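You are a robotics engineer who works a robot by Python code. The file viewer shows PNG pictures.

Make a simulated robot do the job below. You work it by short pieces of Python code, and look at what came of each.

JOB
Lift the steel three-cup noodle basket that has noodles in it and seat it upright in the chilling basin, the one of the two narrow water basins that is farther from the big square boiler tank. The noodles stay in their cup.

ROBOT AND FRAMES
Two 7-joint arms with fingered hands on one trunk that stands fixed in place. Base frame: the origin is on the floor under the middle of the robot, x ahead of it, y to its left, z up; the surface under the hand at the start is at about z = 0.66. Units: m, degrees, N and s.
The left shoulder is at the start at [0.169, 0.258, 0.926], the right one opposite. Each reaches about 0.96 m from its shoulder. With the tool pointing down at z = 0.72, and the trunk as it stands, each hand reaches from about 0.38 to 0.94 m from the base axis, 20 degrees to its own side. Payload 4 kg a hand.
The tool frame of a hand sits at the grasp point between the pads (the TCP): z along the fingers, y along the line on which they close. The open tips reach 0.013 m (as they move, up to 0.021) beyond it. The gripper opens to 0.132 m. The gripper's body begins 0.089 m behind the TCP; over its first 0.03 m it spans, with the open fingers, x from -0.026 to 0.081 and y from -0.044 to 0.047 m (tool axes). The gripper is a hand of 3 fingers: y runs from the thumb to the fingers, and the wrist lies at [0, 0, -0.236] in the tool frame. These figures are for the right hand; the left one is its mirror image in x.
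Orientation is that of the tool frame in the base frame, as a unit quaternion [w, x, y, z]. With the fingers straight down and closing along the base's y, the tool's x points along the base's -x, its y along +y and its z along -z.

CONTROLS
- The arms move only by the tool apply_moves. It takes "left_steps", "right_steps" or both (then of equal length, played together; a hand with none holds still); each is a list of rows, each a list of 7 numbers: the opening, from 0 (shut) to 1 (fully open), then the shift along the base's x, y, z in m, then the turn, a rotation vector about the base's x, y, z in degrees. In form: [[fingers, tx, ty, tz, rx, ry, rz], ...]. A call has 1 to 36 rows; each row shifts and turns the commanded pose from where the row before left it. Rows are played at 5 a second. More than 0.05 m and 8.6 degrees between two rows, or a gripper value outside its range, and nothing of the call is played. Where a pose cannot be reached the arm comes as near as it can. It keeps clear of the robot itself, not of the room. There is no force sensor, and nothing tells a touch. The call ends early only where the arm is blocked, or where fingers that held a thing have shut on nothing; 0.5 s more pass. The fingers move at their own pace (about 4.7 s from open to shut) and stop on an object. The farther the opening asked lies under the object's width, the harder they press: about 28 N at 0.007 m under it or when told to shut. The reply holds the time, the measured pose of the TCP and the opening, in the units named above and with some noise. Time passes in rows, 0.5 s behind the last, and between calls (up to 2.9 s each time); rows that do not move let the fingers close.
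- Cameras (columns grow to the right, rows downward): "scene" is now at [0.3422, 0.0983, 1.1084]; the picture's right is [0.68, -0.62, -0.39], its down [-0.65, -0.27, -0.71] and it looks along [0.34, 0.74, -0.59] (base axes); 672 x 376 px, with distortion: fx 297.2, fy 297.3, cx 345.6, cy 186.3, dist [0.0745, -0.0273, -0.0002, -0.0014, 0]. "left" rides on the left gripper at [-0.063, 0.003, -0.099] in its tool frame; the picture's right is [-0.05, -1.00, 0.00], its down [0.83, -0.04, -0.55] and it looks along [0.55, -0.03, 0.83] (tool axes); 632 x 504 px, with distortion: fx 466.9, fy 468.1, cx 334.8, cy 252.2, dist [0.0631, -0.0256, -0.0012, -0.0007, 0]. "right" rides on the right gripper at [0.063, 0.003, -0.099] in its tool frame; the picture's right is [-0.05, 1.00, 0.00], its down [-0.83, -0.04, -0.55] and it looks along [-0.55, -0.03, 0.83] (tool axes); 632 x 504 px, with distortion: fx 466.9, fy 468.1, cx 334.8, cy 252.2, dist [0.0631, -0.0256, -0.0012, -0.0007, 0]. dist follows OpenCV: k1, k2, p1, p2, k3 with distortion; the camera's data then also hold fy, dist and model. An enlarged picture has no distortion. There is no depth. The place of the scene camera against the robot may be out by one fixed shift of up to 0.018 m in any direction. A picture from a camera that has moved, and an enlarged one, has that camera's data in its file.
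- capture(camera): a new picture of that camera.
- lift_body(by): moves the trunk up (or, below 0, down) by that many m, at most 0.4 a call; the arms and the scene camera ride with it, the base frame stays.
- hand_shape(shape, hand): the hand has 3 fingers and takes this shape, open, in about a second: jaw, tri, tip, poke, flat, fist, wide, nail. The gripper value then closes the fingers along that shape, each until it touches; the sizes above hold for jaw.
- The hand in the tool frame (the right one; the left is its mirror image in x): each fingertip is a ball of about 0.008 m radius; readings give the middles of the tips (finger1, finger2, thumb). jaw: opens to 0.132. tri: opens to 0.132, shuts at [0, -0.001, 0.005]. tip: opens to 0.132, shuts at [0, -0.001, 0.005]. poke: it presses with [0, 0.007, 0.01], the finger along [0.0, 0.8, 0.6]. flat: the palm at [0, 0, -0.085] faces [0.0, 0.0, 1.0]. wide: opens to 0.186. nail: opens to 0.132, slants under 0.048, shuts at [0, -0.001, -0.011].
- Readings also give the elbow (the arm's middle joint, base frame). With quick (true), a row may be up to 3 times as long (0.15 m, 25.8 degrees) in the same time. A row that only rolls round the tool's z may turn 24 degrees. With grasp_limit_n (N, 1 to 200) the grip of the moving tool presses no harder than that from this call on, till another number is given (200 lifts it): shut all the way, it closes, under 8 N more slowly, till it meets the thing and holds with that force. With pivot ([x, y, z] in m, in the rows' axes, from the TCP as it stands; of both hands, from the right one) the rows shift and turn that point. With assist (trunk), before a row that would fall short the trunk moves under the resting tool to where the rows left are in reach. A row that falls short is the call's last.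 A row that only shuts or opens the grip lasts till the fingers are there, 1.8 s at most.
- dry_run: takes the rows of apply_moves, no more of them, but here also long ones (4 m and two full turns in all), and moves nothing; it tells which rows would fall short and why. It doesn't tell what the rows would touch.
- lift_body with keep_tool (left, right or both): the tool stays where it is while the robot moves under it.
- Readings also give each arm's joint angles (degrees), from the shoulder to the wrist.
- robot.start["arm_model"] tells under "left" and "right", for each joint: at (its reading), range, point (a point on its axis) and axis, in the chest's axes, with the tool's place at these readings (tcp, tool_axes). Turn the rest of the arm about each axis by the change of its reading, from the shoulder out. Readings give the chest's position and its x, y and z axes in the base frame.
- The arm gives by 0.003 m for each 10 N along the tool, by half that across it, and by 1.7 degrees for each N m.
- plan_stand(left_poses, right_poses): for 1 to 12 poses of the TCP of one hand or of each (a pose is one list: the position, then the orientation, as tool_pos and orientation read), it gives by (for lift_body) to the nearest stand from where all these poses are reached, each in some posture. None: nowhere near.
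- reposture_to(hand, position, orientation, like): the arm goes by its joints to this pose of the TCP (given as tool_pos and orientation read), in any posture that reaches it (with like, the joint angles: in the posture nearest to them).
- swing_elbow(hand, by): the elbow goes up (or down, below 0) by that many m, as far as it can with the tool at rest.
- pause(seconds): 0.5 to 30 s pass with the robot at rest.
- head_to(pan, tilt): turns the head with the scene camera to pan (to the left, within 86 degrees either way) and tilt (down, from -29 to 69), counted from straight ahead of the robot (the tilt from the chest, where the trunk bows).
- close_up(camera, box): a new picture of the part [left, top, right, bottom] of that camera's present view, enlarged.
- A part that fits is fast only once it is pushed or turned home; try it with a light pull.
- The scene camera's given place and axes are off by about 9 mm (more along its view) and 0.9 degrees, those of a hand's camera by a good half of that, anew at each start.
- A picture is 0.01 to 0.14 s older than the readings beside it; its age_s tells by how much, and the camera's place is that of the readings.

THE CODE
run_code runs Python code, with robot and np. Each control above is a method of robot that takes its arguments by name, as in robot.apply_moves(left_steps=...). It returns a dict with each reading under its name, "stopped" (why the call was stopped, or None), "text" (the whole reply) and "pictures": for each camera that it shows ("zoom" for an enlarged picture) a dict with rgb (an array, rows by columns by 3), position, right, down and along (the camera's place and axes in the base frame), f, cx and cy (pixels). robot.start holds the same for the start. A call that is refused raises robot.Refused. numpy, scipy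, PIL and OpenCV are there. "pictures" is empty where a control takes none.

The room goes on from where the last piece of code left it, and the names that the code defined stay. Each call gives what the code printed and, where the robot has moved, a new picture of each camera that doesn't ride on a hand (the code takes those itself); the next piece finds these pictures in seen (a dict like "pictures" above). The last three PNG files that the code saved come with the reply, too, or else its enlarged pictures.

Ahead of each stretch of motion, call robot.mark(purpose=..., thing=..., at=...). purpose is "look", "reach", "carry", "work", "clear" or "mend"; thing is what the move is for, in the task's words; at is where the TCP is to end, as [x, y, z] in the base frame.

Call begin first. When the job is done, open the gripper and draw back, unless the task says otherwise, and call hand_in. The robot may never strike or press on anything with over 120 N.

Request:
begin()

```text
The code runs in /workdir/runs/start0.
clock: 0.0
left_tool_pos: [0.4445, 0.4847, 1.0667]
left_orientation: [-0.001, 0.001, 1.0, -0.001]
left_grip_width: 0.1318
left_shape: jaw
left_fingertips: [[-0.0125, 0.0742, 0.0049], [0.0116, 0.0739, 0.0048], [-0.0007, -0.0747, 0.0043]]
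left_joint angles: [53.8, 127.4, 1.5, 90.0, -52.3, 115.6, -89.0]
left_elbow: [0.112, 0.5263, 1.128]
right_tool_pos: [0.4827, 0.0783, 0.9861]
right_orientation: [0.0, 0.0, 1.0, 0.0]
right_grip_width: 0.1318
right_shape: jaw
right_fingertips: [[0.0124, 0.0741, 0.0052], [-0.0115, 0.074, 0.0051], [-0.0002, -0.0753, 0.005]]
right_joint angles: [138.6, 6.2, -60.0, 101.7, 117.7, -115.2, 16.9]
right_elbow: [0.4856, -0.269, 1.0542]
trunk travel left (down, up): [-0.013, 0.449]
chest position: [0.1387, 0.0018, 0.9445]
chest axes: [[0.8701, -0.0007, -0.4929], [-0.0004, 1.0, -0.0021], [0.4929, 0.002, 0.8701]]
head pan, tilt: [51.8, 20.0]
at 0 s; pictures: scene
```

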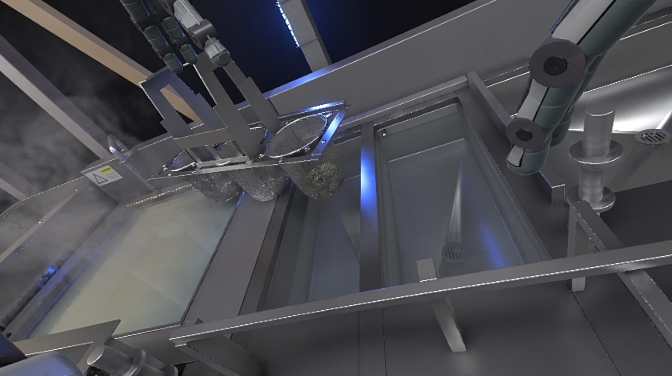

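```python
from PIL import Image
import cv2, json
print(robot.start.keys())
print(robot.start['text'])
print(robot.start['arm_model'])
def save(p,name,scale=1):
    im=Image.fromarray(p['rgb'])
    if scale!=1: im=im.resize((int(im.width*scale),int(im.height*scale)),Image.LANCZOS)
    im.save(name)
P={}
for c in ['scene','left','right']:
    r=robot.capture(camera=c)
    P[c]=r['pictures'][c]
    print({k:v for k,v in P[c].items() if k!='rgb'})
    save(P[c],c+'.png',2)
```

```text
dict_keys(['stopped', 'text', 'clock', 'left_tool_pos', 'left_orientation', 'left_grip_width', 'left_shape', 'left_fingertips', 'left_joint angles', 'left_elbow', 'right_tool_pos', 'right_orientation', 'right_grip_width', 'right_shape', 'right_fingertips', 'right_joint angles', 'right_elbow', 'trunk travel left (down, up)', 'chest position', 'chest axes', 'head pan, tilt', 'pictures', 'arm_model'])
clock: 0.0
left_tool_pos: [0.4445, 0.4847, 1.0667]
left_orientation: [-0.001, 0.001, 1.0, -0.001]
left_grip_width: 0.1318
left_shape: jaw
left_fingertips: [[-0.0125, 0.0742, 0.0049], [0.0116, 0.0739, 0.0048], [-0.0007, -0.0747, 0.0043]]
left_joint angles: [53.8, 127.4, 1.5, 90.0, -52.3, 115.6, -89.0]
left_elbow: [0.112, 0.5263, 1.128]
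right_tool_pos: [0.4827, 0.0783, 0.9861]
right_orientation: [0.0, 0.0, 1.0, 0.0]
right_grip_width: 0.1318
right_shape: jaw
right_fingertips: [[0.0124, 0.0741, 0.0052], [-0.0115, 0.074, 0.0051], [-0.0002, -0.0753, 0.005]]
right_joint angles: [138.6, 6.2, -60.0, 101.7, 117.7, -115.2, 16.9]
right_elbow: [0.4856, -0.269, 1.0542]
trunk travel left (down, up): [-0.013, 0.449]
chest position: [0.1387, 0.0018, 0.9445]
chest axes: [[0.8701, -0.0007, -0.4929], [-0.0004, 1.0, -0.0021], [0.4929, 0.002, 0.8701]]
head pan, tilt: [51.8, 20.0]
{'left': {'at': [53.83, 127.36, 1.52, 89.96, -52.3, 115.59, -89.03], 'range': [[-66.0, 170.0], [-23.0, 147.0], [-147.0, 147.0], [2.0, 144.0], [-164.0, 164.0], [-115.0, 115.0], [-172.0, 172.0]], 'point': [[0.0342, 0.1827, -0.0007], [0.0341, 0.2563, -0.0006], [-0.0161, 0.3371, 0.0358], [-0.1153, 0.5253, 0.1465], [-0.0632, 0.5483, 0.2558], [0.0798, 0.479, 0.4635], [0.1071, 0.4792, 0.4157]], 'axis': [[0.001, -1.0, -0.0018], [0.5855, -0.0009, 0.8107], [0.4927, -0.7937, -0.3567], [0.6591, 0.608, -0.4426], [-0.5679, 0.0165, -0.8229], [0.0129, 0.9999, 0.0111], [-0.497, -0.0032, 0.8677]], 'slides': [False, False, False, False, False, False, False], 'tcp': [0.1973, 0.4798, 0.2584], 'tool_axes': [[-0.8677, -0.0001, -0.497], [-0.0017, 1.0, 0.0027], [0.497, 0.0032, -0.8677]]}, 'right': {'at': [138.63, 6.22, -60.04, 101.7, 117.69, -115.16, 16.94], 'range': [[-66.0, 170.0], [-23.0, 147.0], [-147.0, 147.0], [2.0, 144.0], [-164.0, 164.0], [-115.0, 115.0], [-172.0, 172.0]], 'point': [[0.0346, -0.1866, -0.0014], [0.0347, -0.2601, -0.0015], [0.1012, -0.2712, 0.0749], [0.2464, -0.27, 0.2657], [0.2119, -0.1649, 0.32], [0.154, 0.073, 0.4118], [0.1814, 0.0732, 0.3641]], 'axis': [[0.001, -1.0, -0.0018], [0.7543, 0.002, -0.6565], [0.6527, -0.1091, 0.7497], [-0.6886, -0.4981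, 0.5271], [-0.4417, 0.8645, 0.2398], [0.8292, 0.2914, 0.4769], [0.4977, 0.0032, -0.8673]], 'slides': [False, False, False, False, False, False, False], 'tcp': [0.2717, 0.0738, 0.2068], 'tool_axes': [[-0.8673, -0.0001, -0.4977], [-0.0016, 1.0, 0.0027], [0.4977, 0.0032, -0.8673]]}}
{'position': array([0.3422, 0.0983, 1.1084]), 'right': array([ 0.6841, -0.6188, -0.3861]), 'down': array([-0.6472, -0.2709, -0.7126]), 'along': array([ 0.3363,  0.7374, -0.5858]), 'f': 297.2, 'cx': 345.6, 'cy': 186.3, 'fy': 297.3, 'dist': array([ 0.0745, -0.0273, -0.0002, -0.0014,  0.    ]), 'model': 'radial', 'age_s': 0.051}
{'position': array([0.5077, 0.4883, 1.1647]), 'right': array([ 5.090e-02, -9.987e-01, -6.000e-04]), 'down': array([-0.8303, -0.0426,  0.5557]), 'along': array([-0.555 , -0.0278, -0.8314]), 'f': 466.9, 'cx': 334.8, 'cy': 252.2, 'fy': 468.1, 'dist': array([ 0.0631, -0.0256, -0.0012, -0.0007,  0.    ]), 'model': 'radial', 'age_s': 0.041}
{'position': array([0.4222, 0.0809, 1.0848]), 'right': array([ 0.052 ,  0.9987, -0.    ]), 'down': array([ 0.8317, -0.0433,  0.5536]), 'along': array([ 0.5529, -0.0288, -0.8328]), 'f': 466.9, 'cx': 334.8, 'cy': 252.2, 'fy': 468.1, 'dist': array([ 0.0631, -0.0256, -0.0012, -0.0007,  0.    ]), 'model': 'radial', 'age_s': 0.028}
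at 0 s; pictures: scene.png, left.png, right.png
```

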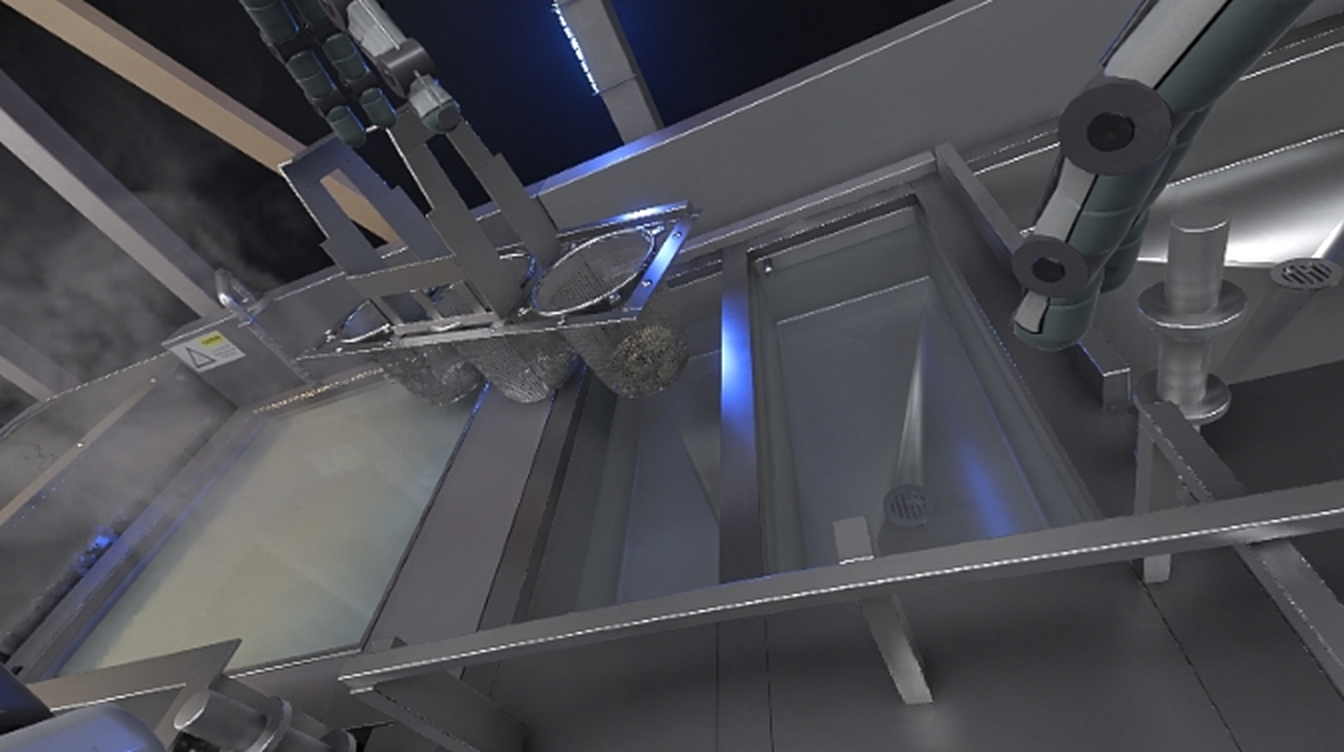

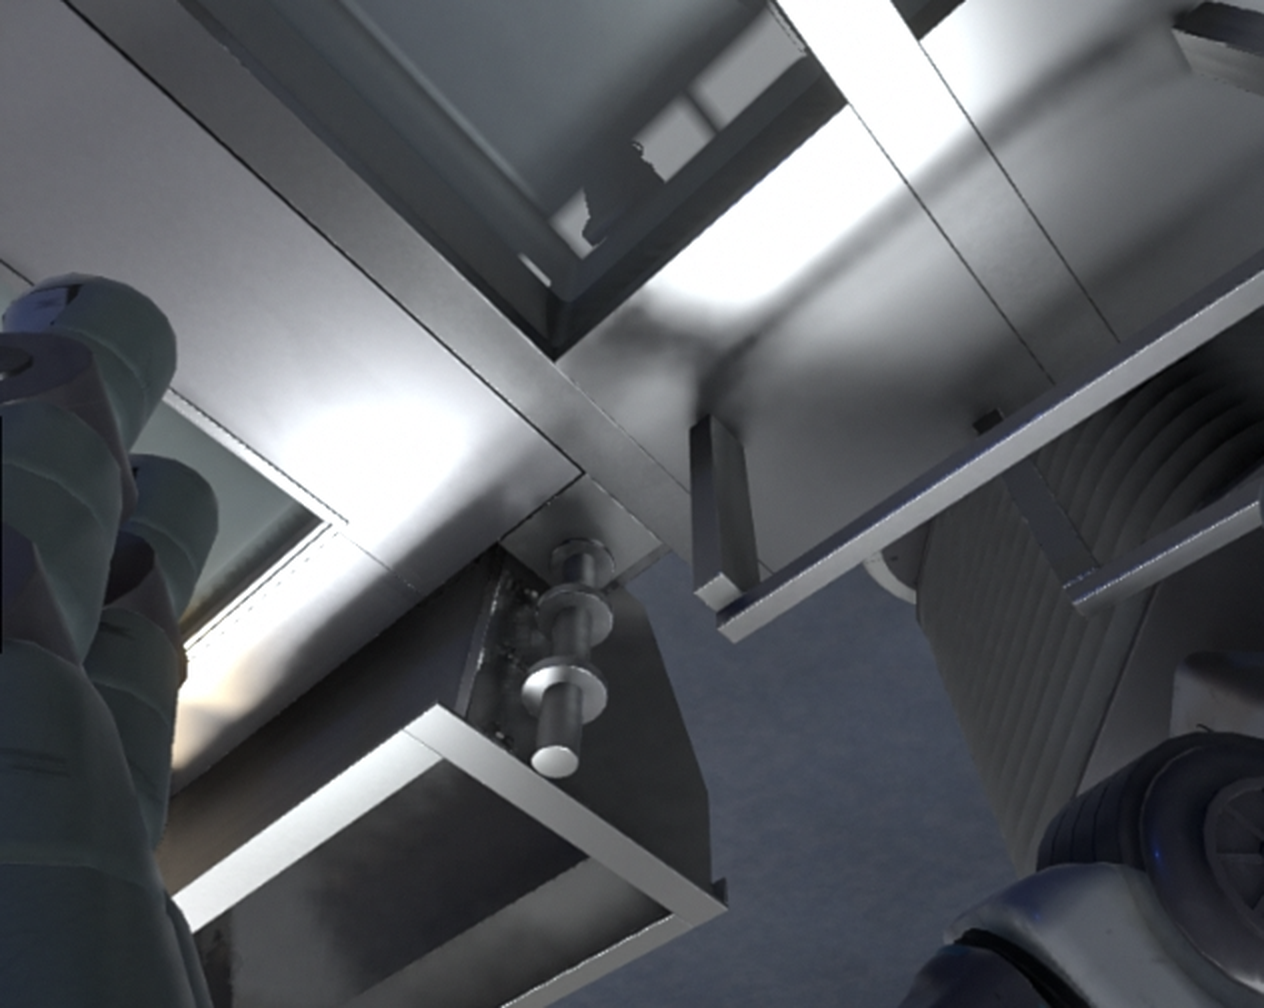

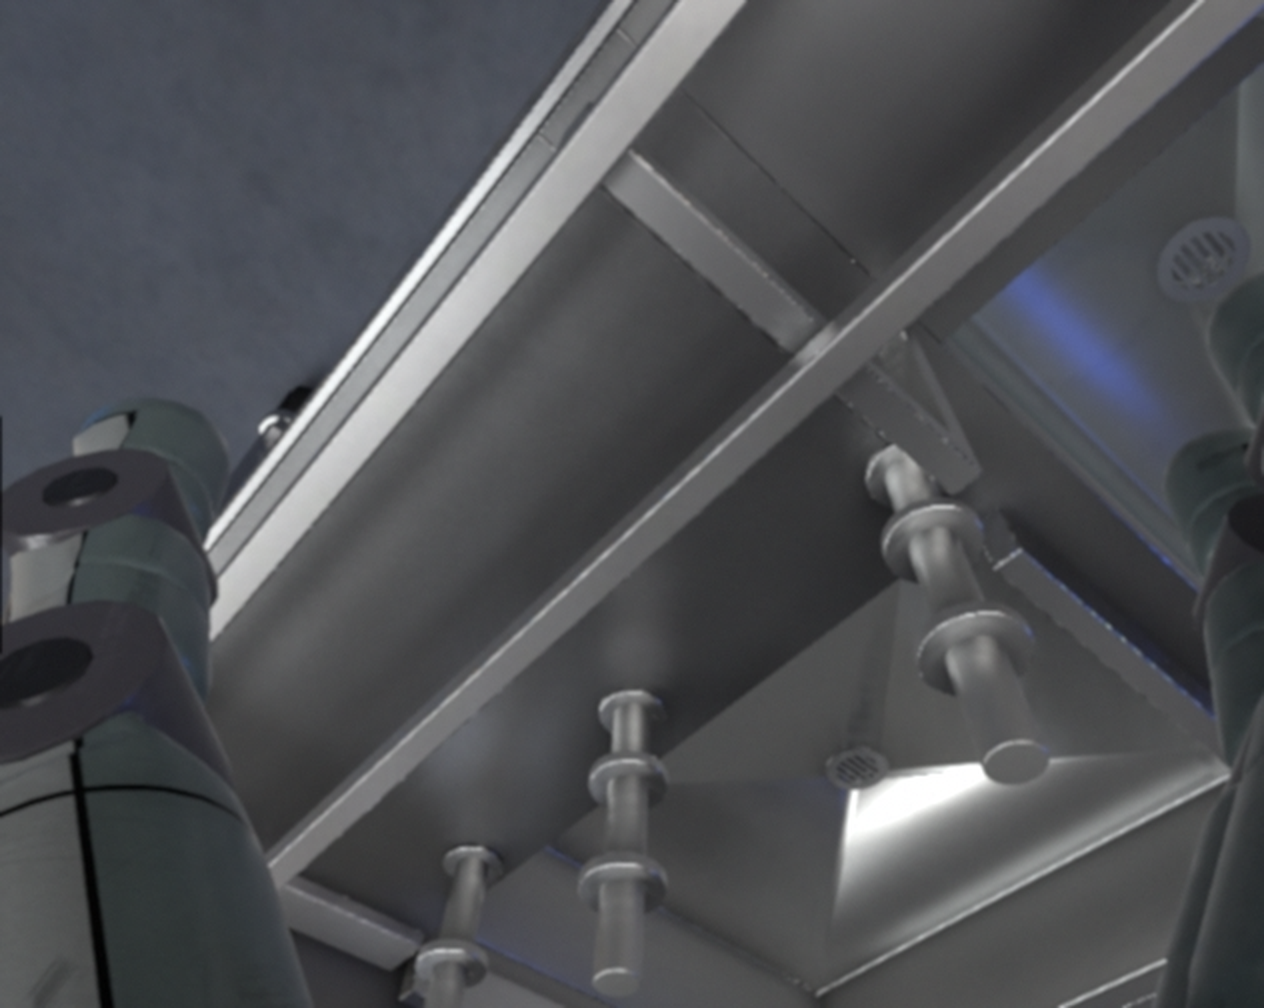

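```python
Z={}
def cu(cam,box,name):
    r=robot.close_up(camera=cam,box=box)
    p=r['pictures']['zoom']; Z[name]=p
    print(name,p['rgb'].shape,{k:v for k,v in p.items() if k!='rgb'})
    save(p,name+'.png')
    return p
cu('scene',[120,20,380,220],'z0')
cu('scene',[130,30,290,170],'z1')
cu('scene',[240,80,380,215],'z2')
```

```text
z0 (378, 672, 3) {'position': array([0.3422, 0.0983, 1.1084]), 'right': array([ 0.6841, -0.6188, -0.3861]), 'down': array([-0.6472, -0.2709, -0.7126]), 'along': array([ 0.3363,  0.7374, -0.5858]), 'f': 571.2, 'cx': 512.2, 'cy': 312.9, 'age_s': 0.051}
z1 (378, 672, 3) {'position': array([0.3422, 0.0983, 1.1084]), 'right': array([ 0.6841, -0.6188, -0.3861]), 'down': array([-0.6472, -0.2709, -0.7126]), 'along': array([ 0.3363,  0.7374, -0.5858]), 'f': 817.4, 'cx': 697.6, 'cy': 420.9, 'age_s': 0.051}
z2 (378, 672, 3) {'position': array([0.3422, 0.0983, 1.1084]), 'right': array([ 0.6841, -0.6188, -0.3861]), 'down': array([-0.6472, -0.2709, -0.7126]), 'along': array([ 0.3363,  0.7374, -0.5858]), 'f': 838.2, 'cx': 434.8, 'cy': 296.8, 'age_s': 0.051}
at 0 s; pictures: z0.png, z1.png, z2.png
```

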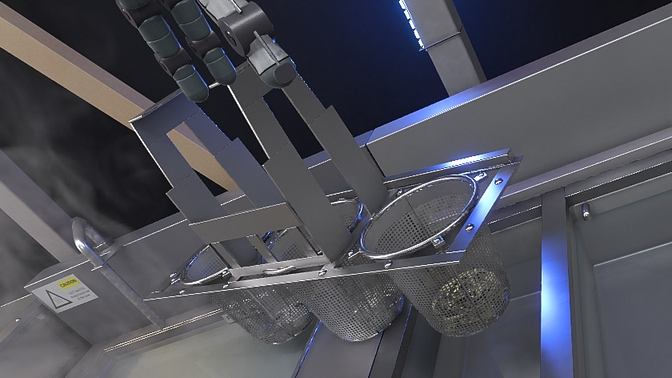

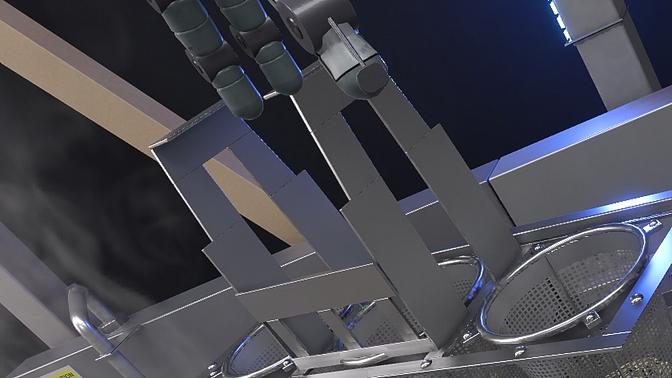

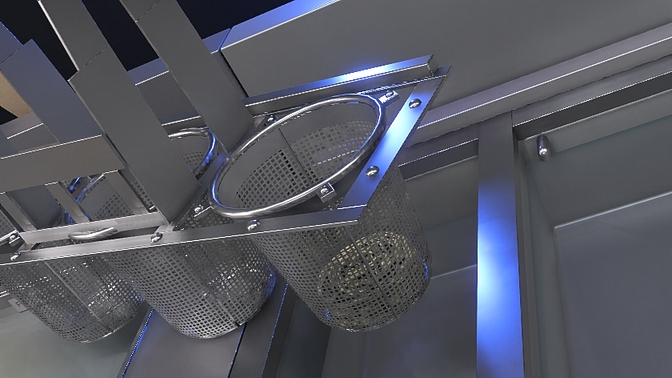

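```python
def ray(p,u,v):
    f=p['f'];fy=p.get('fy',f)
    if p.get('dist') is not None:
        K=np.array([[f,0,p['cx']],[0,fy,p['cy']],[0,0,1]])
        x,y=cv2.undistortPoints(np.array([[[u,v]]],float),K,np.array(p['dist']))[0,0]
    else: x,y=(u-p['cx'])/f,(v-p['cy'])/fy
    d=x*np.array(p['right'])+y*np.array(p['down'])+np.array(p['along'])
    return d/np.linalg.norm(d)
def onz(p,u,v,z):
    d=ray(p,u,v);o=np.array(p['position']);return o+d*(z-o[2])/d[2]
def proj(p,X):
    X=np.atleast_2d(X)-np.array(p['position'])
    x=X@np.array(p['right']);y=X@np.array(p['down']);z=X@np.array(p['along'])
    x=x/z;y=y/z
    if p.get('dist') is not None:
        k1,k2,p1,p2,k3=p['dist'];r2=x*x+y*y;s=1+k1*r2+k2*r2*r2+k3*r2**3
        x,y=x*s+2*p1*x*y+p2*(r2+2*x*x),y*s+p1*(r2+2*y*y)+2*p2*x*y
        z=np.where(r2>2.2,-1,z)
    return np.stack([x*p['f']+p['cx'],y*p.get('fy',p['f'])+p['cy'],z],-1)
def tiles(cam,x0,y0,x1,y1,w,h):
    T=[]
    xs=np.linspace(x0,x1-w,int(np.ceil((x1-x0-w)/(w*0.85)))+1)
    ys=np.linspace(y0,y1-h,int(np.ceil((y1-y0-h)/(h*0.85)))+1)
    for y in ys:
        for x in xs:
            T.append(robot.close_up(camera=cam,box=[int(x),int(y),int(x+w),int(y+h)])['pictures']['zoom'])
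    return T
def sample(T,X,shape):
    acc=np.zeros(shape+(3,));W=np.zeros(shape)
    for p in T:
        uv=proj(p,X).reshape(shape+(3,)).astype(np.float32)
        h,w=p['rgb'].shape[:2]
        m=np.minimum(np.minimum(uv[...,0],w-1-uv[...,0]),np.minimum(uv[...,1],h-1-uv[...,1]))
        m=np.where(uv[...,2]>0,np.clip(m,0,30),0)*(p['f']/300)**6
        if m.max()<=0: continue
        im=cv2.remap(p['rgb'],uv[...,0].copy(),uv[...,1].copy(),cv2.INTER_LINEAR)
        acc+=im*m[...,None];W+=m
    return (acc/np.maximum(W,1e-9)[...,None]).astype(np.uint8)
def virt(T,along,f,w=1400,h=1000,up=(0,0,1)):
    a=np.array(along,float);a/=np.linalg.norm(a);r=np.cross(a,up);r/=np.linalg.norm(r);d=np.cross(a,r)
    o=np.array(T[0]['position'])
    U,V=np.meshgrid(np.arange(w),np.arange(h))
    X=o+((U-w/2)/f)[...,None]*r+((V-h/2)/f)[...,None]*d+a
    return dict(rgb=sample(T,X.reshape(-1,3),(h,w)),position=o,right=r,down=d,along=a,f=f,cx=w/2,cy=h/2)
def bright(a,g=0.7): return (255*(a/255.)**g).astype(np.uint8)
def sv(p,name,g=0.7): Image.fromarray(bright(p['rgb'],g)).save(name)
T0=tiles('scene',0,0,672,376,168,94)
print(len(T0))
V0=virt(T0,[0.35,0.75,-0.6],560,1600,1200);sv(V0,'v0.png')
V1=virt(T0,ray(P['scene'],245,130),1700,1500,1200);sv(V1,'v1.png')
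```

```text
25
at 0 s; pictures: v0.png, v1.png
```

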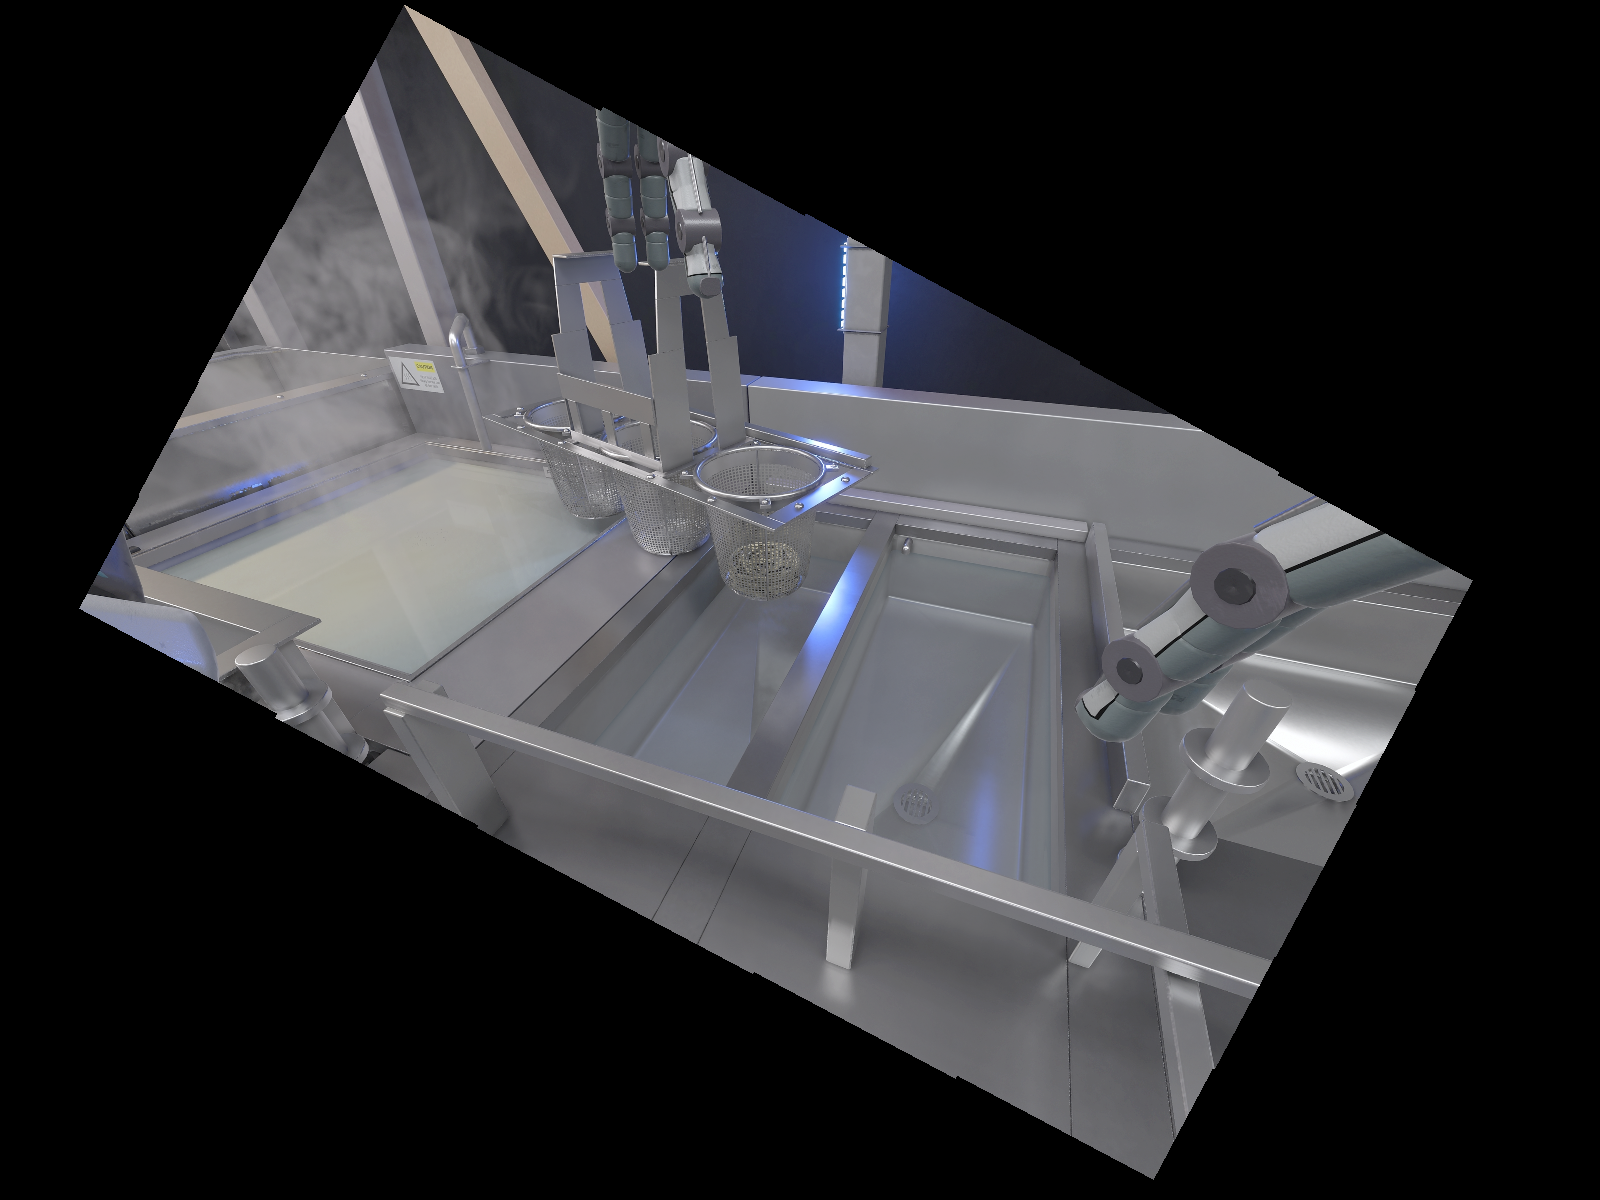

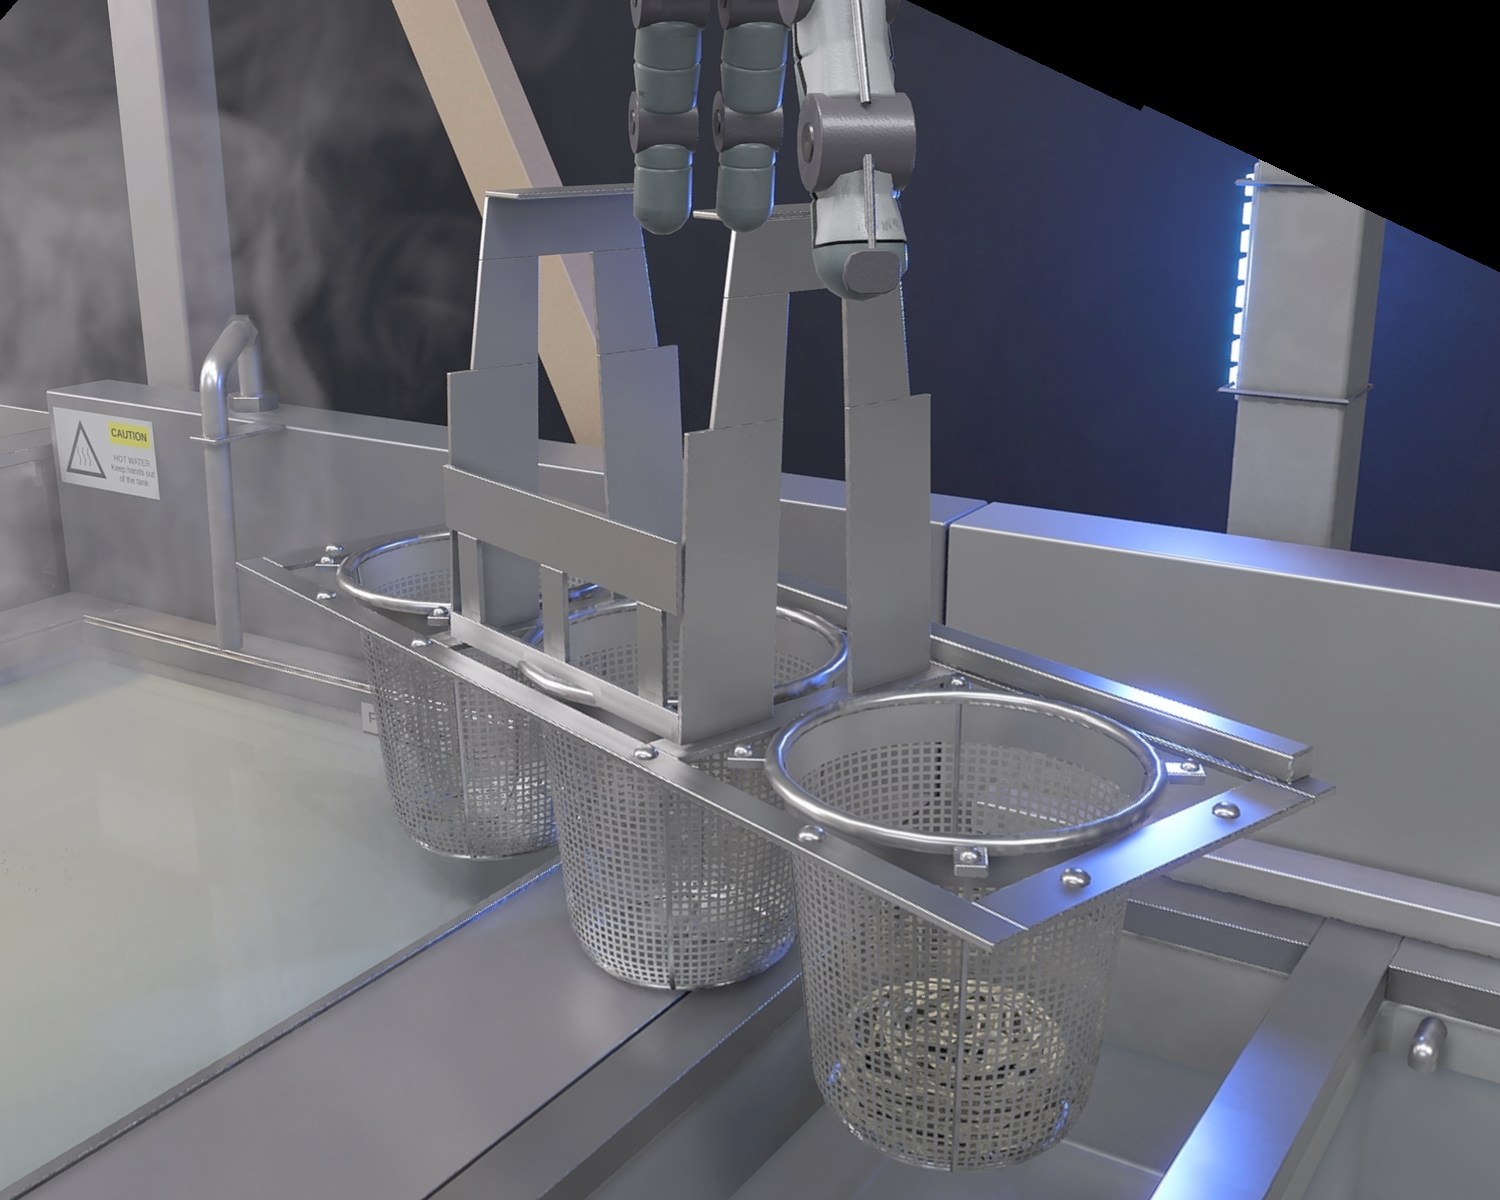

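```python
def ortho(T,z,x0,x1,y0,y1,s=1000):
    h=int((x1-x0)*s);w=int((y1-y0)*s)
    U,V=np.meshgrid(np.arange(w),np.arange(h))
    X=np.stack([x1-V/s,y1-U/s,np.full(U.shape,z)],-1)
    im=bright(sample(T,X.reshape(-1,3),(h,w)),0.75).copy()
    for x in np.arange(np.ceil(x0*10)/10,x1,0.1):
        v=int((x1-x)*s);cv2.line(im,(0,v),(w,v),(255,255,0),1);cv2.putText(im,'x%.1f'%x,(2,v-3),0,0.5,(255,255,0))
    for y in np.arange(np.ceil(y0*10)/10,y1,0.1):
        u=int((y1-y)*s);cv2.line(im,(u,0),(u,h),(255,255,0),1);cv2.putText(im,'y%.1f'%y,(u+2,14),0,0.5,(255,255,0))
    return im
TL0=tiles('left',0,0,632,504,316,252);TR0=tiles('right',0,0,632,504,316,252)
Image.fromarray(ortho(T0,0.66,0.0,1.3,-0.2,1.3)).save('o0.png')
Image.fromarray(ortho(TL0+TR0,0.66,0.0,1.3,-0.2,1.3)).save('o1.png')
```

```text
at 0 s; pictures: o0.png, o1.png
```

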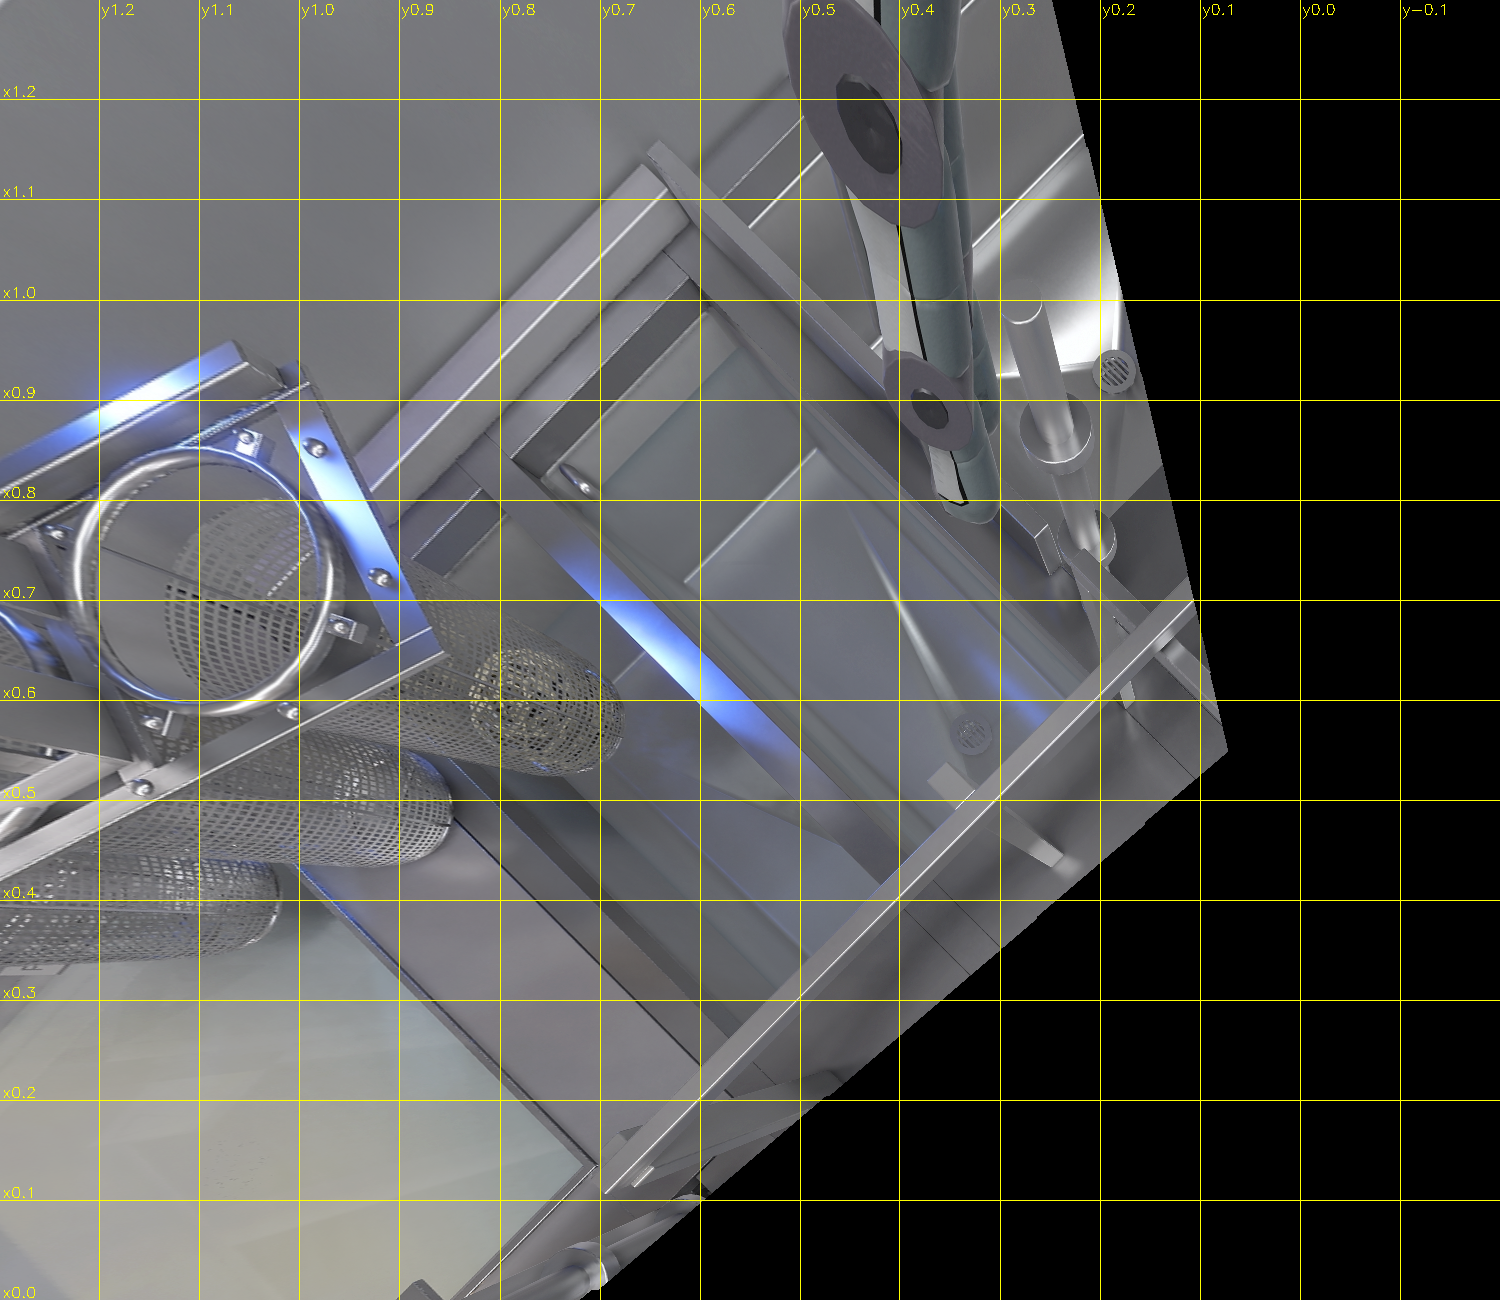

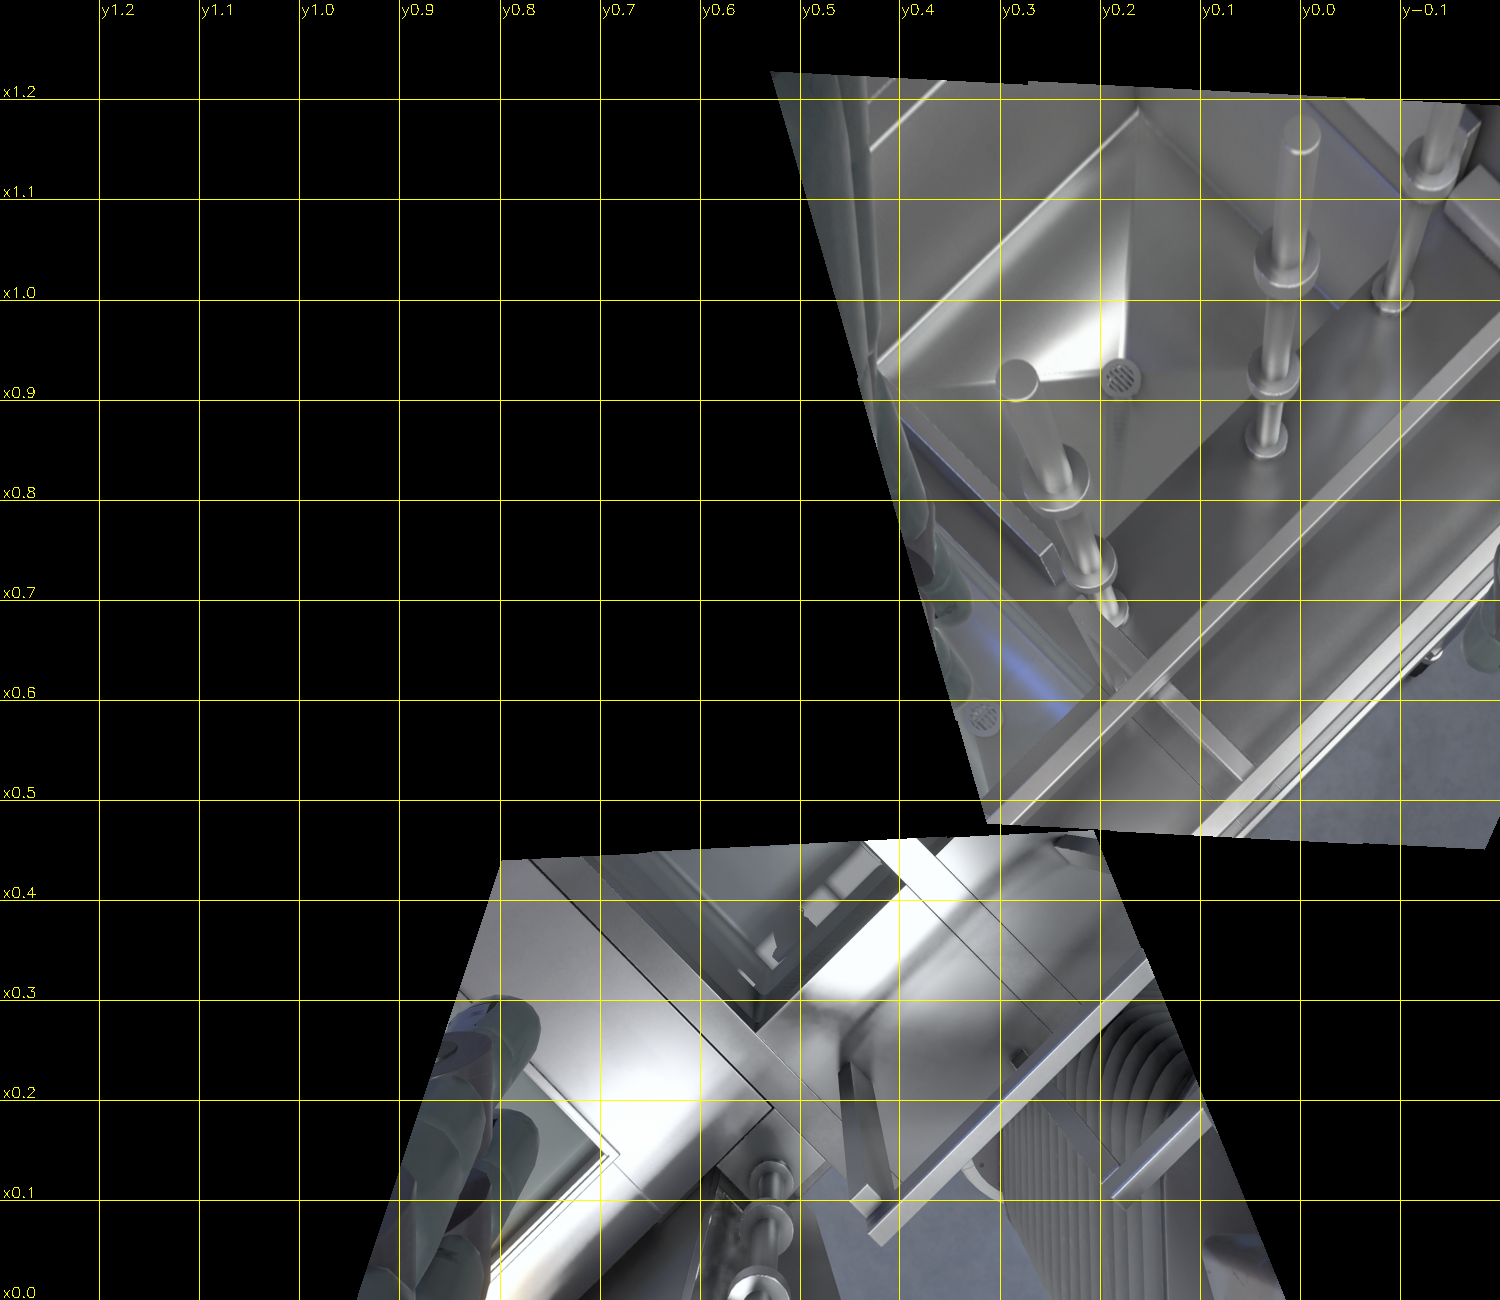

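```python
T1=tiles('scene',120,30,370,215,100,56)
print(len(T1),[round(t['f']) for t in T1])
V2=virt(T1+T0,ray(V1,690,330),3800,1500,1100);sv(V2,'v2.png')
V3=virt(T1+T0,ray(V1,560,700),3400,1500,1300);sv(V3,'v3.png')
V4=virt(T1+T0,ray(V1,1000,880),3400,1600,1400);sv(V4,'v4.png')
```

```text
12 [2027, 2030, 2021, 2021, 2016, 2011, 2030, 2013, 2005, 2033, 2010, 2005]
at 0 s; pictures: v2.png, v3.png, v4.png
```

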